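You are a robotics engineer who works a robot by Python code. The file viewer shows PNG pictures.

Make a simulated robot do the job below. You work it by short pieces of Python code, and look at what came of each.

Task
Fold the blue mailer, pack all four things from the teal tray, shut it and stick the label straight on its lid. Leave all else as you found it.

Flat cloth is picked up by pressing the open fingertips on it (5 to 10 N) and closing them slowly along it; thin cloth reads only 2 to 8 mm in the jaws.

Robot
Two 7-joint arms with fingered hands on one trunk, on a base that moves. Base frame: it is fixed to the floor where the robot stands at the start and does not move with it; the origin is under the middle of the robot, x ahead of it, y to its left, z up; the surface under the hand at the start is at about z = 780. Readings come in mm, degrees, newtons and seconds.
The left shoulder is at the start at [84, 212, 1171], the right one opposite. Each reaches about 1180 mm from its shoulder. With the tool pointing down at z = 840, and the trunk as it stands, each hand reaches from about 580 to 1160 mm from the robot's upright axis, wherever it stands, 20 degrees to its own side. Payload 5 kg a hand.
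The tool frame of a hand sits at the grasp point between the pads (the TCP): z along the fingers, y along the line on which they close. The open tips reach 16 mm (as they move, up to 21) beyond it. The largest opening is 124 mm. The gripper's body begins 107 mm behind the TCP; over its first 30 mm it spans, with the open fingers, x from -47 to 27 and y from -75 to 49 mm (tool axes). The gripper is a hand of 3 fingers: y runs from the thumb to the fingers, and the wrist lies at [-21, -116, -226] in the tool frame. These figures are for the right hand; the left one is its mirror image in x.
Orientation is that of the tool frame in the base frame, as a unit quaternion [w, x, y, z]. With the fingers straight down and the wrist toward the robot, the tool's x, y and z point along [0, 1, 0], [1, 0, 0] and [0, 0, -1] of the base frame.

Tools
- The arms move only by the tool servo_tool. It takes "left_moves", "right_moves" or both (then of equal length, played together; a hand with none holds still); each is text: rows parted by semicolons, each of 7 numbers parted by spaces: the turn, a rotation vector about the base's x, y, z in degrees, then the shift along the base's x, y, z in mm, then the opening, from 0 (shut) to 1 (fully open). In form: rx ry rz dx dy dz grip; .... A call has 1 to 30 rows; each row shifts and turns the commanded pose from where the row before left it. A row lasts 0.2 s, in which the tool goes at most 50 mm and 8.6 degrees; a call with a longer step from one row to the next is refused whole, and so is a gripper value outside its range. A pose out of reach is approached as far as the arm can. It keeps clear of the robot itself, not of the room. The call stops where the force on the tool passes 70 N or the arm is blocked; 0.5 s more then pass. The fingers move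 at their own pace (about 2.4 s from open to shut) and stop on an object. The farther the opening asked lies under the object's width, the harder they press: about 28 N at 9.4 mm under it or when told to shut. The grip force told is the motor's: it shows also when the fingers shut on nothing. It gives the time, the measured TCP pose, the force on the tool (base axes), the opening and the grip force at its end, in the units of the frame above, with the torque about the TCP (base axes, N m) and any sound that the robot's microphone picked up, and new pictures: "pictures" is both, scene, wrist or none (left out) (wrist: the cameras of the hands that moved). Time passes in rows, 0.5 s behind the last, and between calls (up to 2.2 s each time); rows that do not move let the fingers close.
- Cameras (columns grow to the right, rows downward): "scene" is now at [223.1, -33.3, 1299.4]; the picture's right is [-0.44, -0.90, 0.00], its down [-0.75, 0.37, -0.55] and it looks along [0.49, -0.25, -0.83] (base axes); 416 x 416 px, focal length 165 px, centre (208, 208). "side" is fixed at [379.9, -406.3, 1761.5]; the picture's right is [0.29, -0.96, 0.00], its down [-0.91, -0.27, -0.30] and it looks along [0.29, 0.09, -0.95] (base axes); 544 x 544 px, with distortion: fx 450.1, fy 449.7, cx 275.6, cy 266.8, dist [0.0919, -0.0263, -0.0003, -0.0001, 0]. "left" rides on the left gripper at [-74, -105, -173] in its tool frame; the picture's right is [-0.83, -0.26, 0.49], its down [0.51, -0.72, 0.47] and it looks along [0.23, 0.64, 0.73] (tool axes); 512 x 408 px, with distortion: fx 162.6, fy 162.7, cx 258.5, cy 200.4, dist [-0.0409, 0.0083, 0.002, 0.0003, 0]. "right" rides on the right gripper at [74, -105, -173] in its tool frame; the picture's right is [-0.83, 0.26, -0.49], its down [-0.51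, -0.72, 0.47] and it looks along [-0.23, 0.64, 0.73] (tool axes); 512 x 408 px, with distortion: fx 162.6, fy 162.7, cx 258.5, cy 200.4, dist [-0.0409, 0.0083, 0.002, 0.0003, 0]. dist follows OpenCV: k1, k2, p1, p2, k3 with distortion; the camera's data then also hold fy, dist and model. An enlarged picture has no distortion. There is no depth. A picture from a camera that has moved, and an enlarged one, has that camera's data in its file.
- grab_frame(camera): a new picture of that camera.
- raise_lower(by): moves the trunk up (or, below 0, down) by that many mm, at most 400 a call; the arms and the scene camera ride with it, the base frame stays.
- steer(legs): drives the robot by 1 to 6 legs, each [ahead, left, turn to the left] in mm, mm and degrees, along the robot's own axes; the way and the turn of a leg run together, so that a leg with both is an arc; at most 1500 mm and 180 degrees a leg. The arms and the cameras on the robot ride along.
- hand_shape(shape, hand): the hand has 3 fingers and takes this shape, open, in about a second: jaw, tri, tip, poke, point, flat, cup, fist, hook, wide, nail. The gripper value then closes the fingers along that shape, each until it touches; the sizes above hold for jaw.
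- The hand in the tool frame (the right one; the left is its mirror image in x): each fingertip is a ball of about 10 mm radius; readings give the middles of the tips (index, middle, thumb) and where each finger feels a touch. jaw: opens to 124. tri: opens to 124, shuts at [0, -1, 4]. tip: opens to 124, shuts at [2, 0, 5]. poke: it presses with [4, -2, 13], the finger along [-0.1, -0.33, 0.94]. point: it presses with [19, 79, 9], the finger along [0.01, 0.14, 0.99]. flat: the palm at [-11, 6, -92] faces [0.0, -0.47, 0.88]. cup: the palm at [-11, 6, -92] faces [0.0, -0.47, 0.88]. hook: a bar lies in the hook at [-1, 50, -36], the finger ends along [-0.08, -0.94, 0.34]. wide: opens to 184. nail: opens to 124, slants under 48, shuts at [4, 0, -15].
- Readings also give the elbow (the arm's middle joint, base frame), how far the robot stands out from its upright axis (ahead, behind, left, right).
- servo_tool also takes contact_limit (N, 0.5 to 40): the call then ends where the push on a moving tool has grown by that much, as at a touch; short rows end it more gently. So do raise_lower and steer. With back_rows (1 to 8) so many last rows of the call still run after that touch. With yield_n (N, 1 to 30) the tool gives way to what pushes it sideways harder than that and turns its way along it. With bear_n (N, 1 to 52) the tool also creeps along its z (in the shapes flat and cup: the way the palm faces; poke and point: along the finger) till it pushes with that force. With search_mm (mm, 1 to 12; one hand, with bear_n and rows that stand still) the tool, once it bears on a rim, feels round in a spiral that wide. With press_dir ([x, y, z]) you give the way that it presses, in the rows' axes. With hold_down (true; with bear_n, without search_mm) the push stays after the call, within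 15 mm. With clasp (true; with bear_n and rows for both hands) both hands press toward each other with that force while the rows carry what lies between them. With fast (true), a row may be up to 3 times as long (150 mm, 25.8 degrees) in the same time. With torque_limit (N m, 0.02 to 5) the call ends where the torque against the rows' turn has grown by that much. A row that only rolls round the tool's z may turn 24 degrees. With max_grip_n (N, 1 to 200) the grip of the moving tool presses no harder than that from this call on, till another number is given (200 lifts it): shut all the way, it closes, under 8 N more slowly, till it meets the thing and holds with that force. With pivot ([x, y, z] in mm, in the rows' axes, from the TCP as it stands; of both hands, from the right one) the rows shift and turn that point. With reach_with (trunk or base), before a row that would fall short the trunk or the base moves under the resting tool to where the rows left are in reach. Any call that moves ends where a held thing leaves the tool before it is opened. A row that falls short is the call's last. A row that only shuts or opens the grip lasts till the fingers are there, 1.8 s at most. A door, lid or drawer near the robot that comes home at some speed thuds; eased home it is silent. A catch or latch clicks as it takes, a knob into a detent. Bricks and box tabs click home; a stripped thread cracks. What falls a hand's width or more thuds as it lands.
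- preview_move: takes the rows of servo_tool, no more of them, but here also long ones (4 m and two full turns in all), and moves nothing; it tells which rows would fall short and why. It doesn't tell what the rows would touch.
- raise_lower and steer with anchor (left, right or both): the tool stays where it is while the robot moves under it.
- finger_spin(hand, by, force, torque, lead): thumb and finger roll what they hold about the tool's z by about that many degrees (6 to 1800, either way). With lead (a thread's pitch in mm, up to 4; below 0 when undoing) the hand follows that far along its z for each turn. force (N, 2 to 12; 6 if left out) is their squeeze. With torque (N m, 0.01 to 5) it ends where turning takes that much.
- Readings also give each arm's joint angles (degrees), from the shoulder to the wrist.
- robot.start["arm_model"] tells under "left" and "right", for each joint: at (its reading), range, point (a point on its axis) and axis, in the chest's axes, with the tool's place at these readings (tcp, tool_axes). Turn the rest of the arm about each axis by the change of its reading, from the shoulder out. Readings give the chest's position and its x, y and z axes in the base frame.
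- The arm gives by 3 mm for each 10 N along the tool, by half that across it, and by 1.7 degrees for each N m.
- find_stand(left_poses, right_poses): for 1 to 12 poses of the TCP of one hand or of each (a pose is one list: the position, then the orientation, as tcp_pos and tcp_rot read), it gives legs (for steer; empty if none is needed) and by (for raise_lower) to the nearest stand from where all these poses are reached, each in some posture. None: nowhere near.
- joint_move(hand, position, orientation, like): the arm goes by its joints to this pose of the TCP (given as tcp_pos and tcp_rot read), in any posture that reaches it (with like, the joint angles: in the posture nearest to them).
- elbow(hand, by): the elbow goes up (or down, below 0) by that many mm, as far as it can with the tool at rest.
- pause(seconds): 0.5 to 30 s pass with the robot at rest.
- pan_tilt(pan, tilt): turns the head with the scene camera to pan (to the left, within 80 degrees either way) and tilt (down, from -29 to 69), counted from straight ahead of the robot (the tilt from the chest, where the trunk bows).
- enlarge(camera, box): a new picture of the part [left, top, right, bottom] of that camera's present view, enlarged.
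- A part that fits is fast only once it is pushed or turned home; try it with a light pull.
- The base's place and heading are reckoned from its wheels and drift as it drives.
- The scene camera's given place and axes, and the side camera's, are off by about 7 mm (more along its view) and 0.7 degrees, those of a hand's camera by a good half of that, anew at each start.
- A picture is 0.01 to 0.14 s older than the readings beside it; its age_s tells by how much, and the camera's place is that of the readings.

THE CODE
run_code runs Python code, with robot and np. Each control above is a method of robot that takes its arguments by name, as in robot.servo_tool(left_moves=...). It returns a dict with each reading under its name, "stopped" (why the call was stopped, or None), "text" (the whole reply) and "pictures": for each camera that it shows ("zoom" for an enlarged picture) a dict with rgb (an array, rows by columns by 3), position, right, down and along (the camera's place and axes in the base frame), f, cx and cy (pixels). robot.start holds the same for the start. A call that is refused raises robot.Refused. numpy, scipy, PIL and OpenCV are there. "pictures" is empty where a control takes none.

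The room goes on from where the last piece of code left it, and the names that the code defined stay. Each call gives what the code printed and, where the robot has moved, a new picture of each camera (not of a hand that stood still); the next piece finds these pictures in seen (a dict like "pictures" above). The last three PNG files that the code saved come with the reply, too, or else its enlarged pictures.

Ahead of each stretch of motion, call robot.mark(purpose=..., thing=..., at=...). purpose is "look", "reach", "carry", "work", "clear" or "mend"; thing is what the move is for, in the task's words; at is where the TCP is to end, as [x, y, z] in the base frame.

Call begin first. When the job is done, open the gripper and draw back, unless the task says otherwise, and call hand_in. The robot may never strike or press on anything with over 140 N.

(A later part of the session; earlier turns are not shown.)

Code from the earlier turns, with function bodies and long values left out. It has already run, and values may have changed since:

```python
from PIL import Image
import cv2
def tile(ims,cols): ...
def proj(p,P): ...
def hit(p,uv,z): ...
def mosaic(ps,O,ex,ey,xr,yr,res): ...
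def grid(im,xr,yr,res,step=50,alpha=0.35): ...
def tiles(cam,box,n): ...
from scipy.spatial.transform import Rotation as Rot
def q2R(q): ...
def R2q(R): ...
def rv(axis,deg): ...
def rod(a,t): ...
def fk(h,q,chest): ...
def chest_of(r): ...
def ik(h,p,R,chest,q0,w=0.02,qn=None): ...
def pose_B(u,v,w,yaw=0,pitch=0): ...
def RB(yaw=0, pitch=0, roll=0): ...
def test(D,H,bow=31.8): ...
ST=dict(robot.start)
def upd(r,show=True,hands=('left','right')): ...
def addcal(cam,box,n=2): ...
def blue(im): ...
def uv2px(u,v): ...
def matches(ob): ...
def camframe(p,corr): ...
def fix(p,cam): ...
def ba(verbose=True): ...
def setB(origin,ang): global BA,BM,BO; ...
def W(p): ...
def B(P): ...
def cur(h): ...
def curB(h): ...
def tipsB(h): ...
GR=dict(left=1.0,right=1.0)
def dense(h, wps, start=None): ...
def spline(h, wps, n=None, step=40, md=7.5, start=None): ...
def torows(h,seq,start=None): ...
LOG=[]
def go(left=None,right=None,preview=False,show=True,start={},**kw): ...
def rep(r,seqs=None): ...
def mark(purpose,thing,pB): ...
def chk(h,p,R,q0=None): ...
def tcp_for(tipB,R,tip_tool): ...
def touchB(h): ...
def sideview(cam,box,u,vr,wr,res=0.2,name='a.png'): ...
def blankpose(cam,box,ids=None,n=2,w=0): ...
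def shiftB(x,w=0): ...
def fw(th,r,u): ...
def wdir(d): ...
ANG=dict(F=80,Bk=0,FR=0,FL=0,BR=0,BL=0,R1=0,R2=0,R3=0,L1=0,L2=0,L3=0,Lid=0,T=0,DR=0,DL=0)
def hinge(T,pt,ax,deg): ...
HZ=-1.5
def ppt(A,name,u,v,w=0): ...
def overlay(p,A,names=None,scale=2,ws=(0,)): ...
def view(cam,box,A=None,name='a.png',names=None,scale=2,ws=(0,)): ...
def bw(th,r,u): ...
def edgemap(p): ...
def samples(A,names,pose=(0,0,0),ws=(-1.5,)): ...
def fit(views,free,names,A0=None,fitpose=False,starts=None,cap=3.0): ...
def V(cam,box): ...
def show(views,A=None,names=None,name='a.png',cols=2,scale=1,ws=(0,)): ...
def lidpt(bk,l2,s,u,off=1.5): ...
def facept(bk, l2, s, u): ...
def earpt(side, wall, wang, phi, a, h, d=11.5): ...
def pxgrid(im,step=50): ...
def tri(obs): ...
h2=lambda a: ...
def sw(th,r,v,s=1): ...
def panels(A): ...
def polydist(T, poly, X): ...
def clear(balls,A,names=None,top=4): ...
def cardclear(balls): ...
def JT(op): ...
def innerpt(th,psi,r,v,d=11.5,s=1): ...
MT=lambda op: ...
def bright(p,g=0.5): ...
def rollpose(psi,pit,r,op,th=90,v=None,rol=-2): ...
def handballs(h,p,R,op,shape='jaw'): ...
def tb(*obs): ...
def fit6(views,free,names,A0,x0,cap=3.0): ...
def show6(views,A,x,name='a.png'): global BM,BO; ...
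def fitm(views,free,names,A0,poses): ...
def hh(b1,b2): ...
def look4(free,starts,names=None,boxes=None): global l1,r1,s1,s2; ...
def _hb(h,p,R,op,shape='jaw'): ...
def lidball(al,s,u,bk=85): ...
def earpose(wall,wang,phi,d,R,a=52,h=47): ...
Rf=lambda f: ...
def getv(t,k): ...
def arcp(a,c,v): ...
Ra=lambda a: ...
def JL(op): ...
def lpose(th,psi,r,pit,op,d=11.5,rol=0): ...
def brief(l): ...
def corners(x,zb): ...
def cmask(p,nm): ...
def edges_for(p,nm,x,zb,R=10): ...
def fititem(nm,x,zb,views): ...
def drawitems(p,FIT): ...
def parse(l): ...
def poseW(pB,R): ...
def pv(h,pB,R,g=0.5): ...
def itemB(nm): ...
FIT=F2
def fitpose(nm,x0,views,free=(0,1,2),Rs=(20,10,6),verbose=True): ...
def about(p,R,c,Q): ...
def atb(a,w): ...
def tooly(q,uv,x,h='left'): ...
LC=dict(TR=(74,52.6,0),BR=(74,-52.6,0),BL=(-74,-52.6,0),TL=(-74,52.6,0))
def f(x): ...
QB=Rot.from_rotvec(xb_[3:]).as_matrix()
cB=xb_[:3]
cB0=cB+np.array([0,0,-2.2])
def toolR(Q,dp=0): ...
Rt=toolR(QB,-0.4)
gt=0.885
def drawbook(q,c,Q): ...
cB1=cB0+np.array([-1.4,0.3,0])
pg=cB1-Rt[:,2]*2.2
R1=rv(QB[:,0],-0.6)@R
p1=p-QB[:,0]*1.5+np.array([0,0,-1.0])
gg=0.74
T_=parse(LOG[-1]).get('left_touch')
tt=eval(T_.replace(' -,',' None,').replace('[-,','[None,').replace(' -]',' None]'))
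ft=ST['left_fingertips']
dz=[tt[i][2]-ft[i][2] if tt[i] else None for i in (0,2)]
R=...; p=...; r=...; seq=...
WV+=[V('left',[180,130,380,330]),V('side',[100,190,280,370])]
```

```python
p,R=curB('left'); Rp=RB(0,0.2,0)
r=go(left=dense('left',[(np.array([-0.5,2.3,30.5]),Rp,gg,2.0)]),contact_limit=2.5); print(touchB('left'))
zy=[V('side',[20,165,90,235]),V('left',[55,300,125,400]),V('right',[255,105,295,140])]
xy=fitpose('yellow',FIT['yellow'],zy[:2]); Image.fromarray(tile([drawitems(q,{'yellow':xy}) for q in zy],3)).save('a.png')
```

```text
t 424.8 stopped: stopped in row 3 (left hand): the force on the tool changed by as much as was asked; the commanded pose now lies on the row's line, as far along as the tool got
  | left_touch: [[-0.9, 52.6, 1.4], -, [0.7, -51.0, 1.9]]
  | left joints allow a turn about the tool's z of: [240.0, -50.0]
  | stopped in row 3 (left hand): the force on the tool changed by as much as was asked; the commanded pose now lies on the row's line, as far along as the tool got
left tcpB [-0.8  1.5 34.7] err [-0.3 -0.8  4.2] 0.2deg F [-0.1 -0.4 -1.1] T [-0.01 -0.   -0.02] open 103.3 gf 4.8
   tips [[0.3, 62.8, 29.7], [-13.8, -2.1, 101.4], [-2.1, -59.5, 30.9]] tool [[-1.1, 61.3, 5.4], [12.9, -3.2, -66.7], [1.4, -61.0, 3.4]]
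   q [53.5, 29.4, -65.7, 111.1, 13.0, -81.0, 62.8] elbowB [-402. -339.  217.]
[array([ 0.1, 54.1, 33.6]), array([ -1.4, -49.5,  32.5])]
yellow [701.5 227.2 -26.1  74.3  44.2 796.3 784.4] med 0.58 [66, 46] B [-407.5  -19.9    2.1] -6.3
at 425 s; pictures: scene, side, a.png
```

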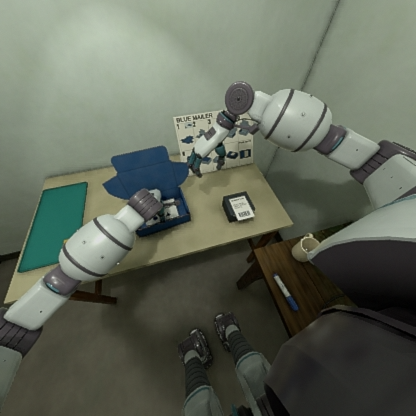

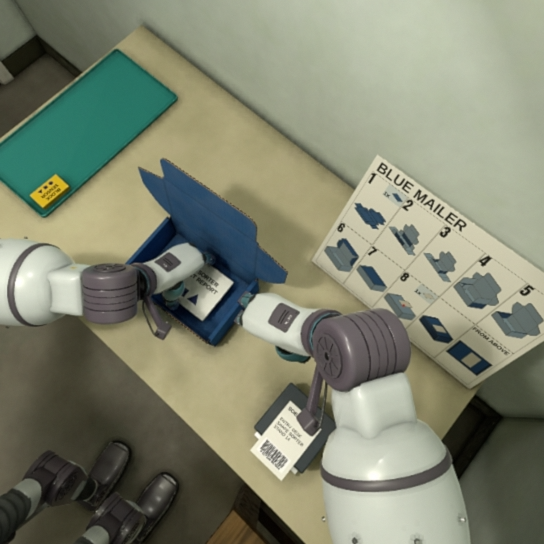

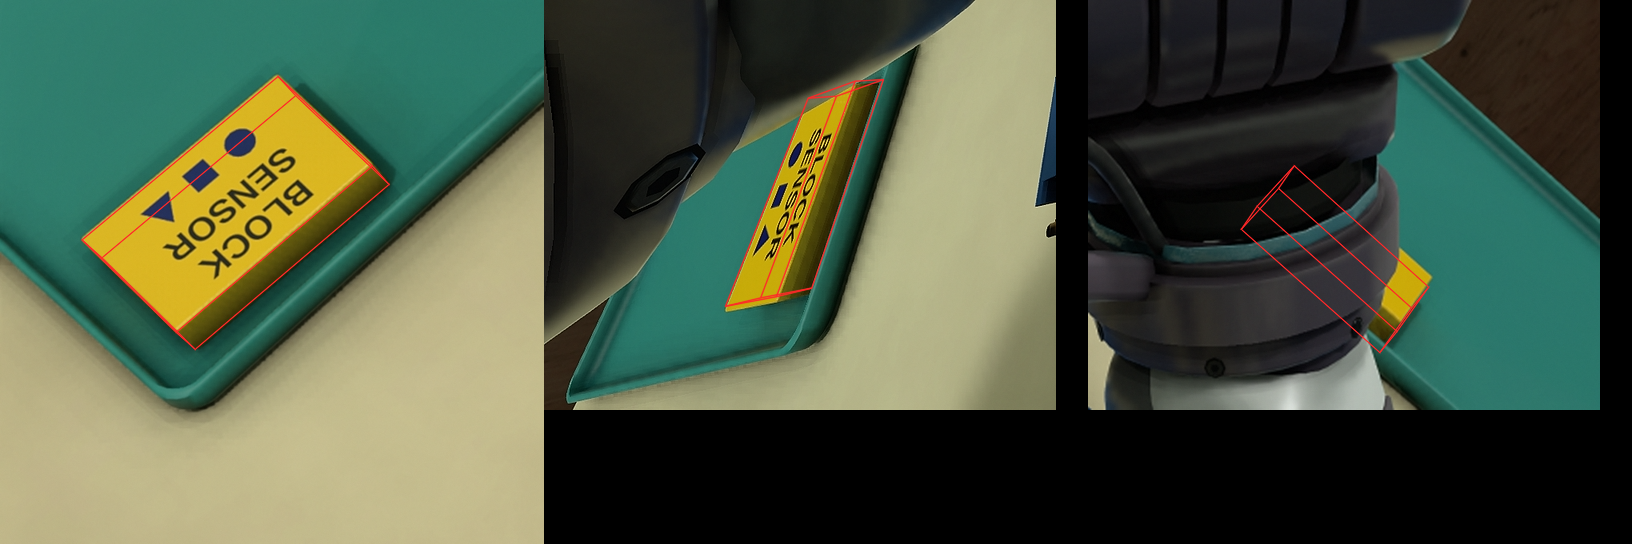

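```python
FIT['yellow']=xy; cy,yy=itemB('yellow'); Ry=RB(yy,0.6,0); ey=RB(yy,0,0)[:,1]; gy=0.68
def aty(a,w): q=cy+ey*(a+53.9); return np.array([q[0],q[1],w+4.5])
p,R=curB('left'); go_=0.885
mark('reach','yellow block sensor pack on the teal tray',aty(-39,11.5))
seq=[(p+np.array([0,0,-0.5]),R,go_)]*2+[(p+np.array([0,0,4]),R,go_)]
GR['left']=go_
seq+=spline('left',[((-1,1.5,75),RB(0,0.3,0),go_),((-35,-8,120),RB(0,0.3,0),go_),((-220,-22,122),RB(-3,0.5,0),gy),(aty(-51,70)+np.array([18,0,0]),Ry,gy),(aty(-50,30),Ry,gy)],step=38,start=seq[-1])
seq+=[(aty(-50,23),Ry,gy)]
print(min((clear(handballs('left',a,b,105),ANG,top=1)[0],a.round(0).tolist()) for a,b,c in seq[6:]))
r=go(left=seq,max_grip_n=8)
if not r['stopped']:
    seq=[(aty(-49,19.3),Ry,gy),(aty(-43,18.6),Ry,gy),(aty(-36,18.4),Ry,gy),(aty(-35.5,18.2),Ry,gy),(aty(-38.5,17),Ry,gy),(aty(-39,13.5),Ry,gy),(aty(-38.5,11.3),Ry,gy),(aty(-38,11.3),Ry,0.48),(aty(-38,11.3),Ry,0.48)]
    r=go(left=seq,max_grip_n=8)
z=V('left',[190,150,330,320]); z2=V('side',[100,190,280,370]); Image.fromarray(tile([z['rgb'],z2['rgb']],2)).save('a.png'); print(touchB('left'))
```

```text
((28.1, 'L1', 'middle', 23), [-113.0, -17.0, 122.0])
t 429.8 stopped: None
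  | left joints allow a turn about the tool's z of: [190.0, -140.0]
left tcpB [-406.7  -15.8   27.6] err [0.4 0.3 0.1] 0.2deg F [-0.6 -0.4 -1.2] T [ 0.02  0.01 -0.01] open 86.1 gf 0.1
   tips [[-401.4, 35.8, 23.4], [-420.1, -19.2, 84.1], [-412.3, -68.2, 23.2]] tool [[0.5, 51.8, 5.0], [13.0, -4.1, -56.5], [-0.3, -52.7, 3.7]]
   q [45.2, 68.2, -53.7, 105.3, 44.3, -40.6, 33.4] elbowB [-612. -519.  384.]
t 432.9 stopped: None
  | left_touch: [[-1.3, 40.2, 7.9], -, [-0.5, -40.4, 4.9]]
  | left joints allow a turn about the tool's z of: [190.0, -150.0]
left tcpB [-405.5   -4.2   18. ] err [ 0.2 -0.1  2.2] 0.2deg F [-0.8 -0.6  3.4] T [ 0.06 -0.03  0.03] open 69.7 gf 7.8
   tips [[-400.7, 38.6, 13.3], [-419.2, -6.7, 84.7], [-410.3, -50.0, 14.1]] tool [[-0.2, 43.1, 5.1], [13.3, -3.3, -66.7], [-0.2, -46.0, 3.5]]
   q [47.1, 66.5, -55.4, 103.0, 44.6, -40.5, 32.6] elbowB [-607. -505.  381.]
[array([-399.9,   35.7,   10.5]), array([-409.4,  -44.4,   12.8])]
at 433 s; pictures: scene, left, side, a.png
```

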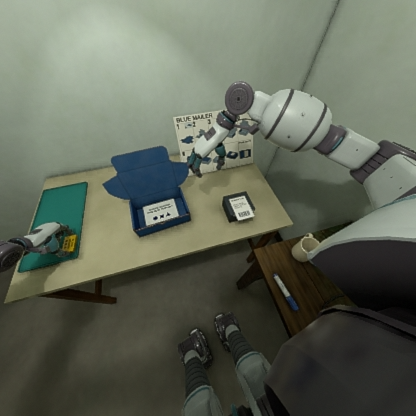

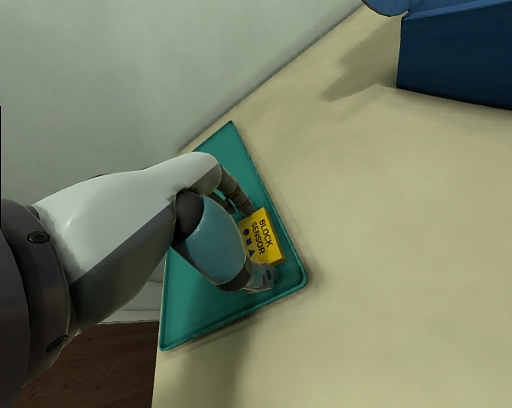

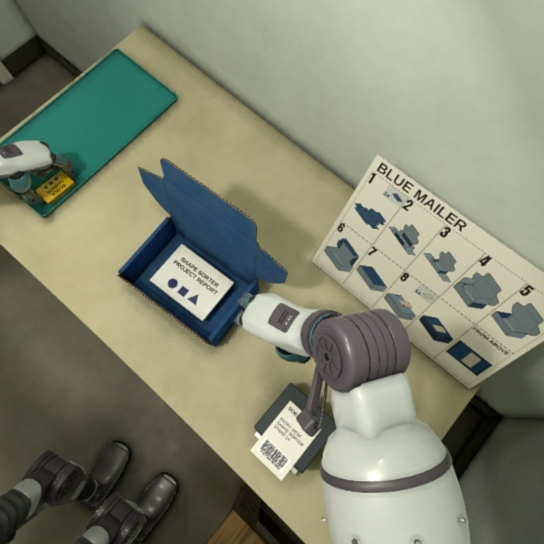

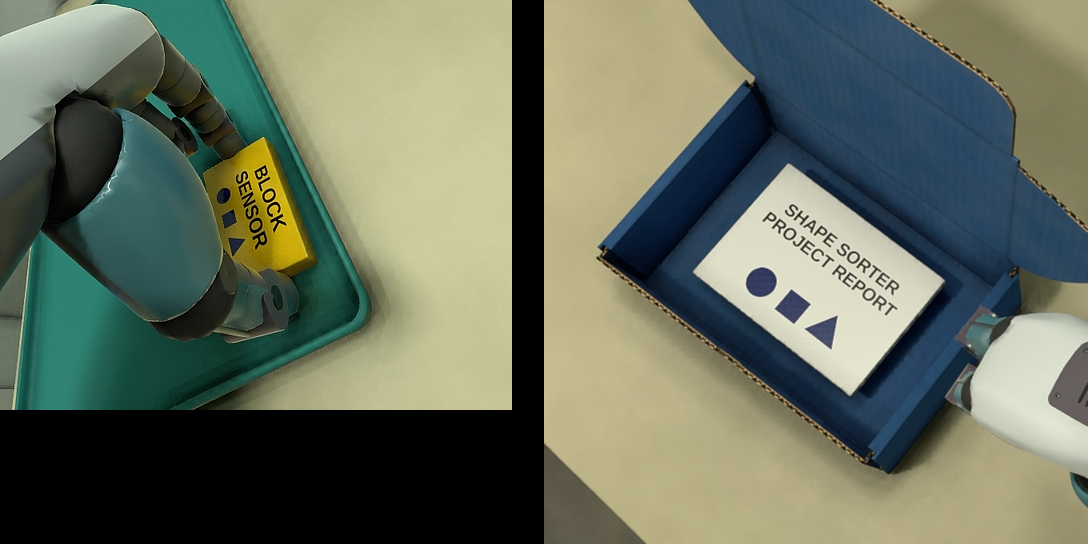

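```python
def contacts(h):
    T_=parse(LOG[-1]).get(h+'_touch')
    if not T_: return None
    tt=eval(T_.replace(' -,',' None,').replace('[-,','[None,').replace(' -]',' None]')); return [None if t is None else (np.array(t)-f).round(1) for t,f in zip(tt,ST[h+'_fingertips'])]
tgt=np.array([0,4,49.]); gg=0.48; Rp=RB(0,0.6,0)
mark('carry','yellow block sensor pack into the blue mailer',tgt)
p,R=curB('left')
r=go(left=[(p+np.array([0,0,h]),R,gg) for h in (4,10,18)]); c=contacts('left'); print(c)
if not r['stopped'] and c and c[0] is not None and c[2] is not None and max(c[0][2],c[2][2])<1.6:
    p,R=curB('left')
    seq=spline('left',[(p+np.array([25,-2,42]),RB(-5,0.6,0),gg),((-230,-10,120),RB(-3,0.6,0),gg),((-45,0,122),Rp,gg),((-2,4,92),Rp,gg),(tgt+np.array([0,0,5]),Rp,gg)],step=36)
    r=go(left=seq)
    if not r['stopped']: r=go(left=dense('left',[(tgt+np.array([0,0,-4]),Rp,gg,2.0)]),contact_limit=3)
z=V('left',[180,130,380,330]); z2=V('side',[100,190,280,370]); Image.fromarray(tile([z['rgb'],z2['rgb']],2)).save('a.png'); print(touchB('left'))
```

```text
t 433.9 stopped: None
  | left_touch: [[-0.4, 36.4, 4.6], -, [0.3, -37.4, 3.5]]
  | left joints allow a turn about the tool's z of: [190.0, -140.0]
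left tcpB [-407.3   -4.2   34.8] err [-1.7  0.  -1.2] 0.2deg F [-0.5  0.1 -0.5] T [-0.02 -0.01  0.02] open 69.6 gf 7.8
   tips [[-402.3, 38.6, 30.1], [-421.0, -6.6, 105.9], [-412.1, -49.9, 30.9]] tool [[-0.2, 43.1, 5.1], [13.3, -3.2, -71.1], [-0.2, -46.0, 3.5]]
   q [47.6, 67.4, -54.8, 104.4, 45.6, -41.6, 32.5] elbowB [-610. -510.  383.]
[array([-0.2, -6.7, -0.5]), None, array([0.5, 8.6, 0. ])]
t 437.1 stopped: None
  | left_touch: [[-0.5, 36.0, 4.8], -, [-0.5, -38.5, 4.3]]
  | left joints allow a turn about the tool's z of: [240.0, -50.0]
left tcpB [ 0.7  5.1 51.8] err [ 0.7  1.1 -2.2] 0.2deg F [ 0.9  0.2 -0.1] T [ 0.03  0.   -0.01] open 68.4 gf 8.2
   tips [[1.2, 48.2, 47.1], [-12.4, 1.3, 122.9], [0.6, -41.4, 49.3]] tool [[-0.4, 43.0, 5.1], [13.3, -3.2, -71.1], [0.0, -46.5, 2.1]]
   q [54.3, 29.0, -64.9, 112.0, 13.8, -82.8, 62.1] elbowB [-395. -333.  221.]
t 438.3 stopped: stopped in row 4 (left hand): the force on the tool changed by as much as was asked; the commanded pose now lies on the row's line, as far along as the tool got
  | left_touch: [[0.0, 35.7, 5.2], -, [-0.2, -39.3, 4.4]]
  | left joints allow a turn about the tool's z of: [240.0, -50.0]
  | stopped in row 4 (left hand): the force on the tool changed by as much as was asked; the commanded pose now lies on the row's line, as far along as the tool got
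left tcpB [ 0.4  3.7 51.9] err [ 0.4 -0.3  6.9] 0.2deg F [ 0.6 -0.1  0.7] T [-0.05 -0.01  0.  ] open 68.3 gf 8.1
   tips [[0.8, 46.8, 47.2], [-12.8, -0.1, 123.0], [-0.7, -43.0, 47.6]] tool [[-0.4, 43.0, 5.1], [13.3, -3.2, -71.1], [1.0, -46.8, 3.9]]
   q [54.1, 29.1, -64.8, 112.1, 13.7, -82.6, 62.1] elbowB [-401. -339.  218.]
[array([ 0.4, 39.5, 47. ]), array([  0.5, -35.5,  47.2])]
at 438 s; pictures: scene, left, side, a.png
```

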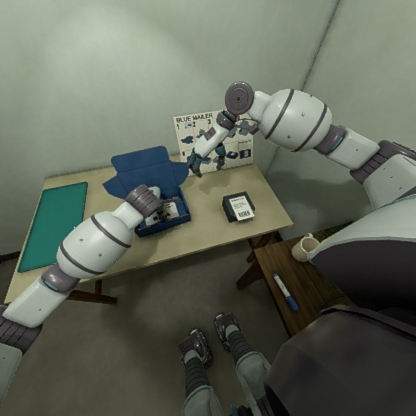

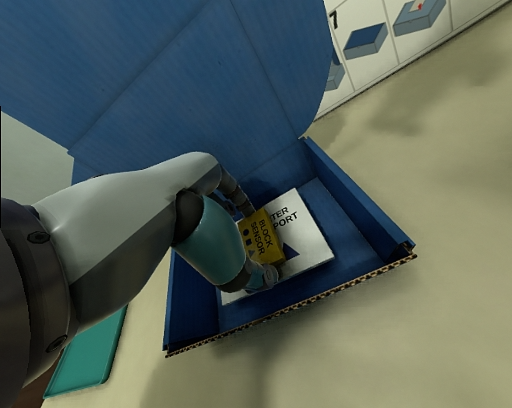

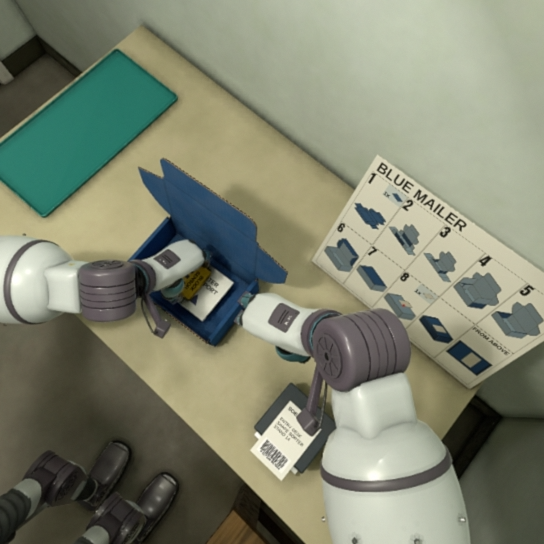

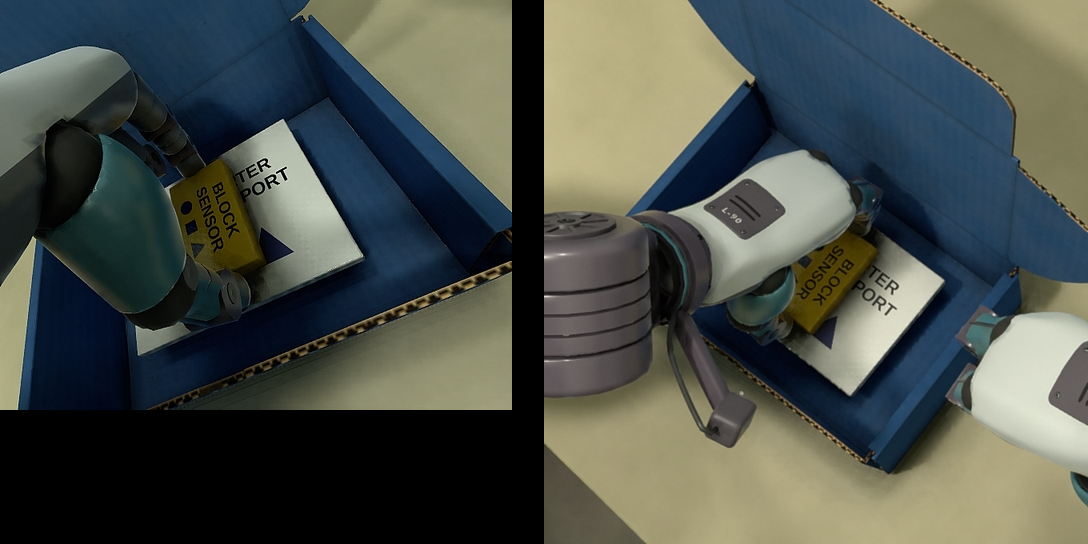

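```python
def _hb(h,p,R,op,shape='jaw'):
    t=op/2+10; k=(t-60); mx=1 if h=='right' else -1; L=[]
    def chain(name,pts,n=4):
        for (a,ra),(b,rb) in zip(pts[:-1],pts[1:]):
            for s in np.linspace(0,1,n): L.append((name,np.array(a)*(1-s)+np.array(b)*s,ra*(1-s)+rb*s))
    xi=8 if shape=='jaw' else 1
    yd=t+11*min(1,max(0,-k/19))
    chain('index',[((10,40,-92),13),((9,47+0.155*op,-30),12),((xi,yd,-6),10),((xi,t,5),9.5)])
    if shape=='jaw': chain('middle',[((-15,42,-92),13),((-15,56+0.19*op,-38),12),((-15.5,t+10+6*min(1,max(0,-k/19)),-10),10),((-15.5,t,5),9.5)])
    else: chain('middle',[((-15,40,-92),13),((-14,28,-40),12),((-12.6,-4,-56),10)])
    chain('thumb',[((0,-42,-112),15),((0,-45-0.25*k,-85),22),((0,-54-0.5*k,-55),17),((0,-63-0.8*k,-18),12),((0,-t-1,3.5),9.5)])
    for x in(-15,8): chain('palm',[((x,24,-106),22),((x-3,-50,-148),26)],5)
    chain('wrist',[((-12,-62,-170),38),((-21,-116,-226),52)],3)
    L.append(('cam',np.array([74,-105,-173]),22))
    return [(n,p+R@(c*np.array([mx,1,1])),r) for n,c,r in L]
def lidframe(al,bk):
    a=np.radians(al); b=np.radians(bk)
    return np.array([0,77+77.5*np.cos(b),-1.5+77.5*np.sin(b)]),np.array([0,-np.cos(a),np.sin(a)]),np.array([0,-np.sin(a),-np.cos(a)])
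def flappose(sg,phi,al,bk,beta=50,d0=45,s0=104,back=0,dy=0):
    H,es,n=lidframe(al,bk); f=np.radians(phi); u=np.array([sg,0,0.]); b=np.radians(beta)
    ed=np.cos(f)*u+np.sin(f)*n; m=-np.sin(f)*u+np.cos(f)*n
    z=-(np.cos(b)*es+np.sin(b)*ed); R=np.c_[np.cross(m,z),m,z]
    return H+110*u+d0*ed+s0*es-(4.5+back)*z+dy*m,R
def state(phi,al,bk,T=0,phiL=None): return dict(ANG,DR=phi,DL=phi if phiL is None else phiL,Bk=bk,Lid=180-bk-al,T=T)
print(ANG,HZ)
al0=180-ANG['Bk']-ANG['Lid']; print(al0)
for phi0 in (0,25,45):
    for h,sg in(('right',1),('left',-1)):
        p,R=flappose(sg,phi0,al0,ANG['Bk']); print(phi0,h,p.round(0),pv(h,p,R),clear(handballs(h,p,R,45),ANG,top=2))
```

```text
{'F': np.float64(87.9691472891798), 'Bk': np.float64(84.42375931233083), 'FR': 90, 'FL': np.float64(87.23104565212182), 'BR': 90, 'BL': np.float64(92.37879508523795), 'R1': 90, 'R2': 90, 'R3': 90, 'L1': np.float64(90.1781131717716), 'L2': 90, 'L3': 90, 'Lid': np.float64(-1.571759256560201), 'T': np.float64(-0.048599659609266245), 'DR': 0, 'DL': 0} -1.5
97.14799994422937
0 right [158.  98. 182.] every row is in reach  [(21.5, 'DR', 'index', 11), (21.5, 'DR', 'middle', 23)]
0 left [-158.   98.  182.] every row is in reach  [(21.5, 'DL', 'index', 11), (21.5, 'DL', 'middle', 23)]
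25 right [154.  78. 184.] every row is in reach  [(-1.8, 'DR', 'thumb', 37), (33.1, 'DR', 'middle', 23)]
25 left [-154.   78.  184.] every row is in reach  [(-1.8, 'DL', 'thumb', 37), (33.1, 'DL', 'middle', 23)]
45 right [144.  64. 186.] every row is in reach  [(-2.3, 'DR', 'thumb', 39), (36.5, 'DR', 'middle', 23)]
45 left [-144.   64.  186.] every row is in reach  [(-2.3, 'DL', 'thumb', 39), (36.5, 'DL', 'middle', 23)]
at 438 s; pictures: scene, side
```

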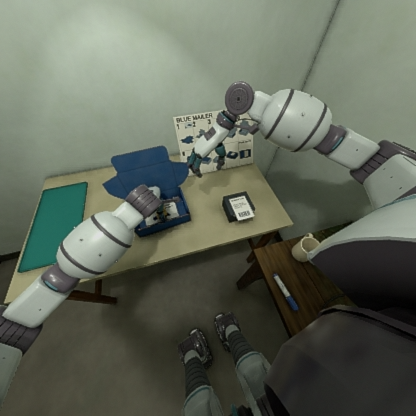

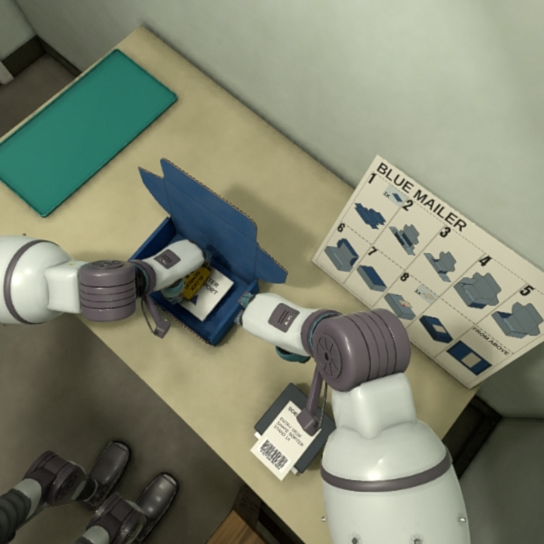

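```python
bk0=ANG['Bk']
pl,Rl=curB('left'); pr,Rr=curB('right'); gop=0.70
preL=flappose(-1,0,al0,bk0,back=70); preR=flappose(1,0,al0,bk0,back=70)
def mid(Ra,Rb,f): return Rot.from_rotvec(Rot.from_matrix(Rb@Ra.T).as_rotvec()*f).as_matrix()@Ra
GR['left']=gop
sl=[(pl+np.array([0,0,0.3]),Rl,gop)]*2+[(pl+np.array([0,0,5]),Rl,gop)]
RL90=mid(RB(-90,0,0),flappose(-1,80,al0,bk0)[1],0.3)
sl+=spline('left',[((-2,2,95),RB(-3,0,0),gop),((-45,-8,150),RB(-22,0,0),gop),((-160,-15,215),RB(-68,0,0),gop),((-245,25,245),flappose(-1,55,al0,bk0,beta=28)[1],gop),(preL[0],preL[1],gop)],step=36,md=8,start=sl[-1])
sr=spline('right',[((250,40,240),flappose(1,48,al0,bk0,beta=25)[1],0.5),(preR[0],preR[1],0.5)],n=len(sl)-8)
sr=[(pr,Rr,0.5)]*8+sr
print(len(sl))
for a,b in list(zip(sl,sr))[3:]: print(a[0].round(0),clear(handballs('left',a[0],a[1],87,'tip'),ANG,top=1),b[0].round(0),clear(handballs('right',b[0],b[1],62),ANG,top=1))
def later(sg,n=1):
    o=[flappose(sg,0,al0,bk0)]+[flappose(sg,f,al0,bk0) for f in (30,60,92)]+[flappose(sg,92,a,87) for a in (80,67,55)]
    return [(p,R,0.5) for p,R in o]
r=go(left=sl[2::2]+[sl[-1]]+later(-1),right=sr[2::2]+[sr[-1]]+later(1),preview=True)
for (p,R,g),(q,S,_),st_ in zip(later(-1),later(1),[state(0,al0,bk0),state(30,al0,bk0),state(60,al0,bk0),state(92,al0,bk0),state(92,80,87),state(92,67,87),state(92,55,87)]):
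    bl=handballs('left',p,R,3); br=handballs('right',q,S,3)
    print(p.round(0),clear(bl,st_,names=['lid','tuck','front','back','L1','L2','L3'],top=2),hh(bl,br)[0],'lowest',min((round(c[2]-r_),n) for n,c,r_ in br),[c.round(0).tolist() for n,c,r_ in br if n=='cam'])
for T in (45,55,60,65): print(T,clear(handballs('left',*later(-1)[-1][:2],3),state(92,55,87,T),names=['tuck'],top=1))
```

```text
28
[-2.  2. 92.] [(14.5, 'lid', 'index', 3)] [235. -13. 231.] [(91.6, 'DR', 'middle', 23)]
[-12.  -1. 118.] [(23.2, 'lid', 'index', 3)] [235. -13. 231.] [(91.6, 'DR', 'middle', 23)]
[-33.  -6. 140.] [(33.4, 'lid', 'index', 7)] [235. -13. 231.] [(91.6, 'DR', 'middle', 23)]
[-53.  -9. 156.] [(41.0, 'lid', 'index', 7)] [235. -13. 231.] [(91.6, 'DR', 'middle', 23)]
[-73. -11. 171.] [(48.4, 'lid', 'index', 7)] [235. -13. 231.] [(91.6, 'DR', 'middle', 23)]
[-94. -12. 183.] [(56.2, 'lid', 'index', 7)] [239.  -7. 233.] [(90.6, 'DR', 'middle', 23)]
[-115.  -13.  194.] [(64.3, 'lid', 'index', 7)] [242.  -2. 235.] [(89.8, 'DR', 'middle', 23)]
[-134.  -14.  204.] [(72.5, 'lid', 'index', 7)] [244.   4. 236.] [(89.1, 'DR', 'middle', 23)]
[-152.  -15.  212.] [(80.6, 'lid', 'index', 7)] [246.  10. 237.] [(88.4, 'DR', 'middle', 23)]
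[-166.  -15.  218.] [(88.3, 'DL', 'index', 7)] [248.  16. 238.] [(87.7, 'DR', 'middle', 23)]
[-181.  -13.  223.] [(93.6, 'DL', 'index', 11)] [249.  21. 239.] [(87.0, 'DR', 'middle', 23)]
[-196.   -9.  229.] [(97.5, 'DL', 'index', 11)] [249.  27. 240.] [(86.2, 'DR', 'middle', 23)]
[-210.   -4.  234.] [(100.9, 'DL', 'index', 11)] [250.  33. 240.] [(85.2, 'DR', 'middle', 23)]
[-223.    2.  238.] [(103.7, 'DL', 'index', 11)] [250.  39. 240.] [(84.2, 'DR', 'middle', 23)]
[-234.    8.  241.] [(105.8, 'DL', 'index', 11)] [250.  44. 240.] [(83.1, 'DR', 'middle', 23)]
[-241.   16.  244.] [(106.9, 'DL', 'index', 11)] [249.  50. 240.] [(81.9, 'DR', 'middle', 23)]
[-245.   23.  245.] [(107.1, 'DL', 'index', 11)] [247.  56. 239.] [(80.2, 'DR', 'middle', 23)]
[-245.   30.  245.] [(106.6, 'DL', 'index', 11)] [245.  62. 238.] [(78.1, 'DR', 'middle', 23)]
[-244.   38.  244.] [(100.9, 'DL', 'thumb', 35)] [242.  68. 237.] [(75.6, 'DR', 'middle', 23)]
[-243.   47.  243.] [(91.9, 'DL', 'thumb', 35)] [238.  74. 236.] [(70.6, 'DR', 'thumb', 39)]
[-240.   57.  241.] [(82.8, 'DL', 'thumb', 35)] [234.  80. 234.] [(64.9, 'DR', 'thumb', 39)]
[-236.   67.  239.] [(74.1, 'DL', 'thumb', 35)] [229.  86. 233.] [(59.6, 'DR', 'thumb', 39)]
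[-231.   79.  236.] [(66.3, 'DL', 'thumb', 35)] [224.  92. 231.] [(55.1, 'DR', 'thumb', 39)]
[-223.   91.  231.] [(60.7, 'DL', 'thumb', 35)] [218.  97. 229.] [(51.7, 'DR', 'thumb', 39)]
[-212.  103.  226.] [(57.2, 'DL', 'index', 11)] [212. 103. 226.] [(48.0, 'DR', 'index', 11)]
21 rows; left hand would fall short: row 14 (row 14: joint 6, 7 at its end (1 is at the shoulder); short by 4.0 mm and 2.0 degrees; another posture of the arm reaches the last pose; with reach_with the robot looks for a place from which the rows are in reach)
left fingertips at the last pose, as now bent (base frame): [[591.0, -97.0, 918.0], [535.0, -29.0, 936.0], [618.0, -11.0, 915.0]]
right fingertips at the last pose, as now bent (base frame): [[544.0, -222.0, 911.0], [546.0, -222.0, 935.0], [513.0, -298.0, 918.0]]
[-158.   98.  182.] [(25.5, 'lid', 'middle', 23), (36.4, 'lid', 'thumb', 39)] (270.3, 'middle', 'middle') lowest (164, 'index') [[339.0, 209.0, 223.0]]
[-152.   74.  185.] [(25.5, 'lid', 'middle', 23), (36.4, 'lid', 'thumb', 39)] (249.5, 'middle', 'middle') lowest (167, 'index') [[360.0, 81.0, 239.0]]
[-134.   56.  187.] [(25.5, 'lid', 'middle', 23), (36.4, 'lid', 'thumb', 39)] (165.9, 'middle', 'middle') lowest (169, 'index') [[315.0, -40.0, 254.0]]
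[-108.   50.  188.] [(23.2, 'lid', 'middle', 23), (36.4, 'lid', 'thumb', 39)] (78.2, 'middle', 'middle') lowest (169, 'index') [[207.0, -126.0, 265.0]]
[-108.   15.  173.] [(23.2, 'lid', 'middle', 23), (36.4, 'lid', 'thumb', 39)] (78.2, 'middle', 'middle') lowest (154, 'index') [[207.0, -176.0, 195.0]]
[-108.   -5.  155.] [(23.2, 'lid', 'middle', 23), (36.4, 'lid', 'thumb', 39)] (78.2, 'middle', 'middle') lowest (112, 'cam') [[207.0, -196.0, 134.0]]
[-108.  -20.  136.] [(23.2, 'lid', 'middle', 23), (36.4, 'lid', 'thumb', 39)] (78.2, 'middle', 'middle') lowest (53, 'cam') [[207.0, -202.0, 75.0]]
45 [(37.2, 'tuck', 'middle', 23)]
55 [(28.0, 'tuck', 'middle', 14)]
60 [(21.9, 'tuck', 'middle', 14)]
65 [(15.6, 'tuck', 'middle', 14)]
at 438 s; pictures: scene, side
```

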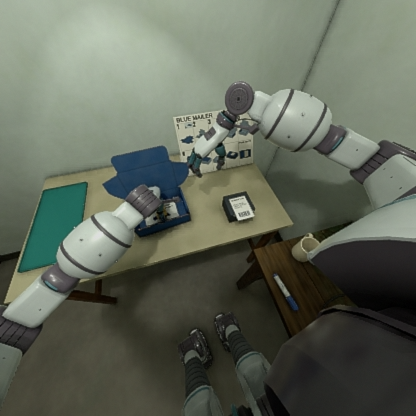

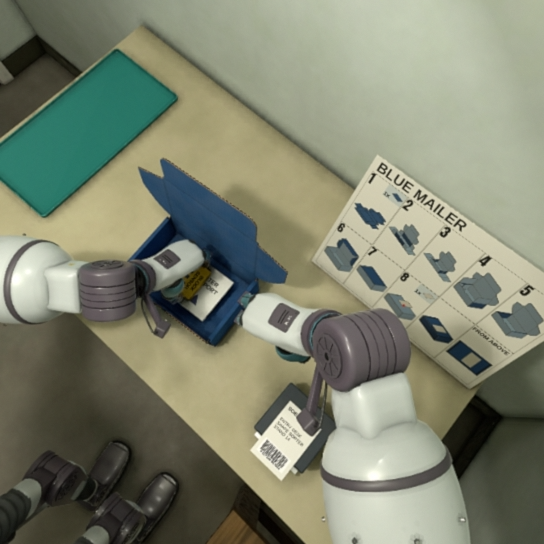

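```python
BETA={-1:50,1:38}
def fp(sg,phi,al,bk,phiR=None,back=0,**k):
    p,R=flappose(sg,phi,al,bk,beta=BETA[sg],back=back,**k)
    if phiR is not None:
        R2=flappose(sg,phiR,al,bk,beta=BETA[sg])[1]; p=p+4.5*R[:,2]-4.5*R2[:,2]; R=R2
    return p,R
preL=fp(-1,3,al0,bk0,phiR=22,back=70); preR=fp(1,3,al0,bk0,phiR=22,back=70)
GR['left']=gop
sl=[(pl+np.array([0,0,0.3]),Rl,gop)]*2+[(pl+np.array([0,0,5]),Rl,gop)]
sl+=spline('left',[((-2,0,95),RB(-3,0,0),gop),((-45,-10,150),RB(-22,0,0),gop),((-150,-12,210),RB(-66,0,0),gop),((-222,35,238),flappose(-1,62,al0,bk0,beta=28)[1],gop),(preL[0],preL[1],gop)],step=36,md=8,start=sl[-1])
sr=spline('right',[((238,35,240),flappose(1,58,al0,bk0,beta=20)[1],0.5),(preR[0],preR[1],0.5)],n=len(sl)-10)
sr=[(pr,Rr,0.5)]*10+sr
print(len(sl),min(clear(handballs('left',a[0],a[1],87,'tip'),ANG,top=1)[0] for a in sl[4:]),min(clear(handballs('right',a[0],a[1],62),ANG,top=1)[0] for a in sr),clear(handballs('left',*preL,124),ANG,top=1))
def later(sg):
    o=[fp(sg,3,al0,bk0,phiR=22)]+[fp(sg,f,al0,bk0) for f in (30,60,96)]+[fp(sg,96,a,87) for a in (80,67,55,50)]
    return [(p,R,0.5) for p,R in o]
r=go(left=sl[2::2]+[sl[-1]]+later(-1),right=sr[2::2]+[sr[-1]]+later(1),preview=True)
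for (p,R,g),(q,S,_),st_ in zip(later(-1),later(1),[state(0,al0,bk0),state(30,al0,bk0),state(60,al0,bk0),state(96,al0,bk0),state(96,80,87),state(96,67,87),state(96,55,87),state(96,50,87)]):
    bl=handballs('left',p,R,3); br=handballs('right',q,S,3)
    print(q.round(0),clear(br,st_,names=['lid','tuck','front','back','R1','R2','R3'],top=2),hh(bl,br)[0],'lowest',min((round(c[2]-r_),n) for n,c,r_ in bl))
```

```text
25 (26.3, 'lid', 'index', 3) (46.9, 'DR', 'index', 11) [(66.7, 'DL', 'middle', 23)]
21 rows; every row is in reach
left fingertips at the last pose, as now bent (base frame): [[588.0, -99.0, 911.0], [527.0, -33.0, 921.0], [610.0, -12.0, 905.0]]
right fingertips at the last pose, as now bent (base frame): [[542.0, -217.0, 904.0], [546.0, -220.0, 928.0], [508.0, -292.0, 908.0]]
[158.  95. 183.] [(19.2, 'lid', 'middle', 23), (37.6, 'lid', 'index', 11)] (261.1, 'middle', 'middle') lowest (165, 'index')
[151.  74. 185.] [(23.5, 'lid', 'middle', 23), (36.3, 'lid', 'thumb', 39)] (247.5, 'middle', 'middle') lowest (167, 'index')
[134.  57. 187.] [(23.5, 'lid', 'middle', 23), (36.3, 'lid', 'thumb', 39)] (161.8, 'middle', 'middle') lowest (169, 'index')
[105.  51. 188.] [(20.1, 'lid', 'middle', 23), (34.2, 'tuck', 'middle', 19)] (70.6, 'middle', 'middle') lowest (169, 'index')
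[105.  16. 174.] [(20.1, 'lid', 'middle', 23), (34.2, 'tuck', 'middle', 19)] (70.6, 'middle', 'middle') lowest (154, 'index')
[105.  -5. 156.] [(20.1, 'lid', 'middle', 23), (34.2, 'tuck', 'middle', 19)] (70.6, 'middle', 'middle') lowest (109, 'cam')
[105. -20. 137.] [(20.1, 'lid', 'middle', 23), (34.2, 'tuck', 'middle', 19)] (70.6, 'middle', 'middle') lowest (49, 'cam')
[105. -24. 128.] [(20.1, 'lid', 'middle', 23), (34.2, 'tuck', 'middle', 19)] (70.6, 'middle', 'middle') lowest (24, 'cam')
at 438 s; pictures: scene, side
```

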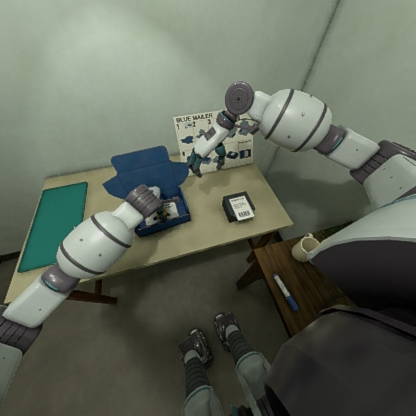

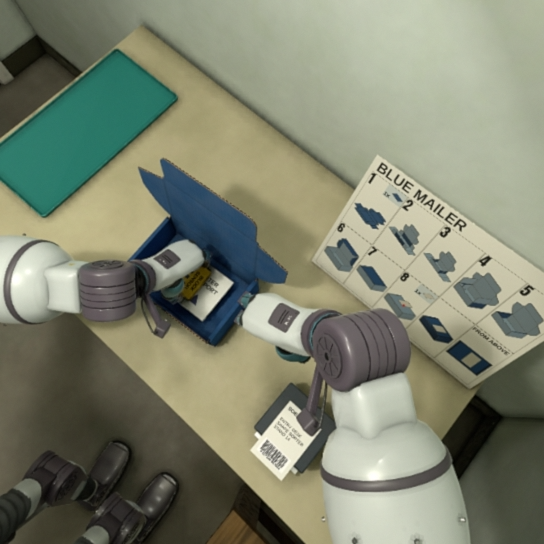

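```python
mark('reach','side flaps of the blue mailer lid',preL[0])
r=go(left=sl,right=sr,max_grip_n=8)
r=robot.hand_shape(shape='jaw',hand='left'); upd(r,False); GR['left']=1.0; rep(r,['left'])
look4(['F','Bk','Lid','T','DR','DL'],[{}],names=['floor','front','back','lid','tuck','R1','R3','DR','DL','L1','L3'],boxes=dict(side=[100,150,310,360],scene=[85,130,215,260],left=[170,100,450,340],right=[80,100,360,340]))
```

```text
t 445.7 stopped: None
  | left joints allow a turn about the tool's z of: [30.0, -140.0]
  | right joints allow a turn about the tool's z of: [110.0, -50.0]
left tcpB [-211.    96.7  224.7] err [ 0.7 -0.3 -2.4] 0.5deg F [-0.3 -0.1 -0.1] T [ 0.02 -0.   -0.01] open 87.2 gf 0.2
   tips [[-187.6, 48.9, 228.1], [-245.6, 94.2, 272.0], [-228.9, 147.9, 214.7]] tool [[0.0, 53.1, 4.7], [12.9, -4.9, -57.0], [-0.4, -55.0, 4.3]]
   q [73.2, 36.5, -48.8, 65.3, 120.8, -105.1, -146.9] elbowB [-464. -269.  354.]
right tcpB [201.6  97.3 238.4] err [ 1.1 -1.9  0.6] 0.2deg F [ 0.2 -0.2 -0.4] T [ 0.04  0.   -0.02] open 61.8 gf 0.0
   tips [[190.1, 57.4, 233.7], [172.2, 65.1, 247.6], [215.6, 135.7, 231.2]] tool [[9.1, 40.5, 5.0], [-14.8, 41.7, 5.0], [0.1, -41.4, 3.1]]
   q [66.3, 41.3, -38.7, 79.3, 113.0, -103.7, -127.7] elbowB [ 524. -219.  335.]
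t 446.6 stopped: None
left tcpB [-210.8   96.9  224.5]  F [-0.1 -0.1  0.3] T [-0.03 -0.    0.  ] open 114.7 gf 0.1
   tips [[-186.6, 31.2, 224.7], [-172.4, 44.0, 239.7], [-236.5, 164.3, 214.0]] tool [[-7.8, 69.4, 3.8], [15.9, 64.9, 6.4], [0.0, -72.9, 2.4]]
   q [73.2, 36.5, -48.8, 65.3, 120.8, -105.1, -146.9] elbowB [-464. -269.  354.]
fit {'F': 85.3, 'Bk': 81.6, 'Lid': 2.3, 'T': 0.2, 'DR': 2.6, 'DL': 0.9} [-0.88  0.1   0.02] cost 1.17
at 449 s; pictures: scene, right, left, side, a.png
```

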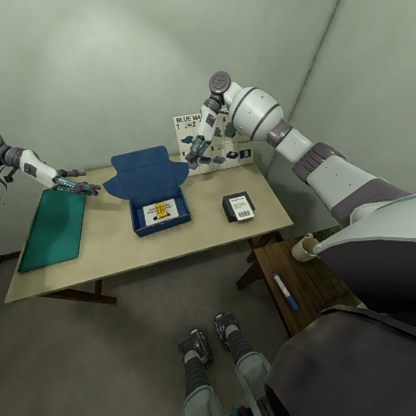

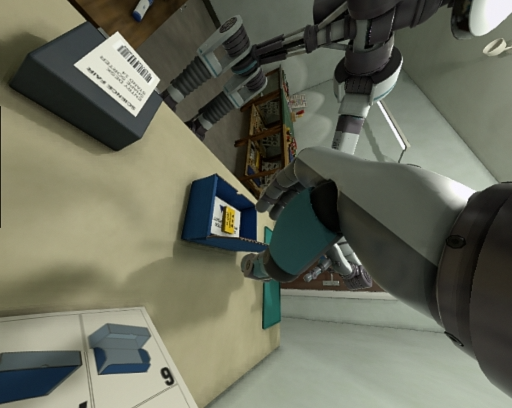

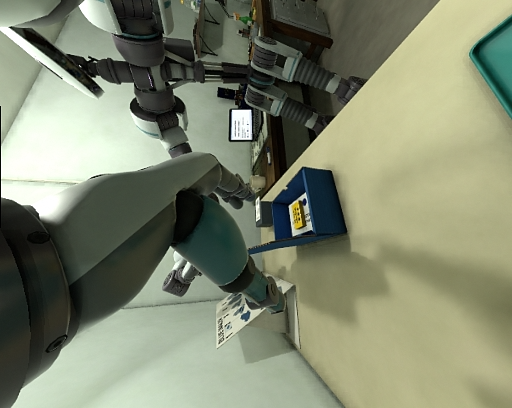

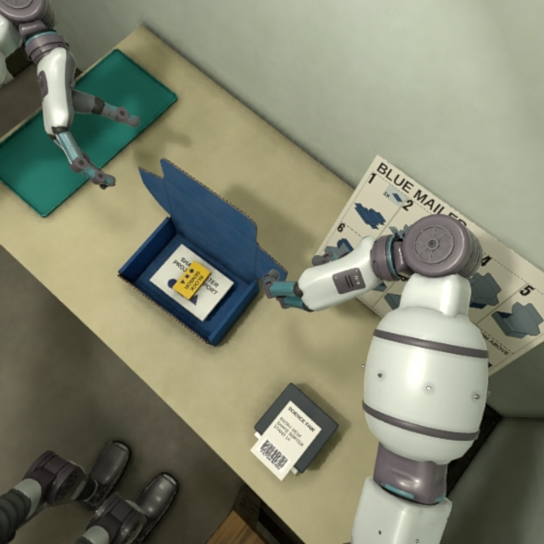

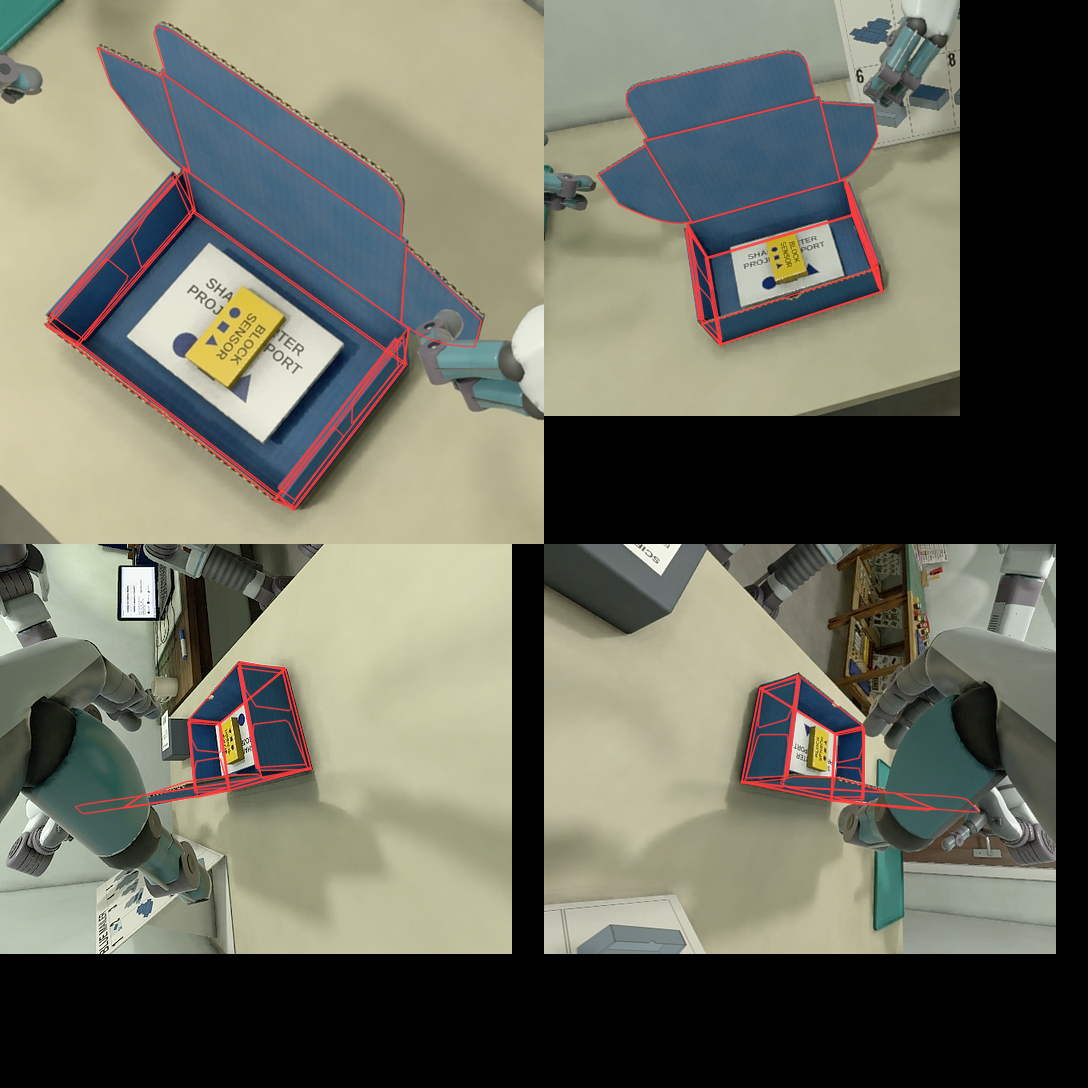

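```python
l1=V('left',[235,155,365,260]); r1=V('right',[165,165,285,260]); s1=V('side',[105,150,305,355]); s2=V('scene',[95,135,205,245])
A,ps=fit([s1,s2,l1,r1],['F','Bk','Lid','T','DR','DL'],['floor','front','back','lid','tuck','R1','DR','DL','L1'],fitpose=True,starts=[{},{'Bk':84.4,'Lid':-1.5,'F':88,'DR':0,'DL':0}])
Image.fromarray(tile([cv2.resize(bright(l1,0.6)['rgb'],None,fx=1.5,fy=1.5),cv2.resize(bright(r1,0.6)['rgb'],None,fx=1.5,fy=1.5)]+[cv2.resize(overlay(bright(q,0.6),ANG,['floor','front','back','lid','R1','L1','DR','DL'],2),None,fx=.75,fy=.75,interpolation=cv2.INTER_AREA) for q in(l1,r1)],2)).save('a.png')
```

```text
fit {'F': 86.0, 'Bk': 85.9, 'Lid': -3.8, 'T': 0.2, 'DR': -0.6, 'DL': -1.3} [ 1.08 -0.63 -0.09] cost 1.07
at 452 s; pictures: a.png
```

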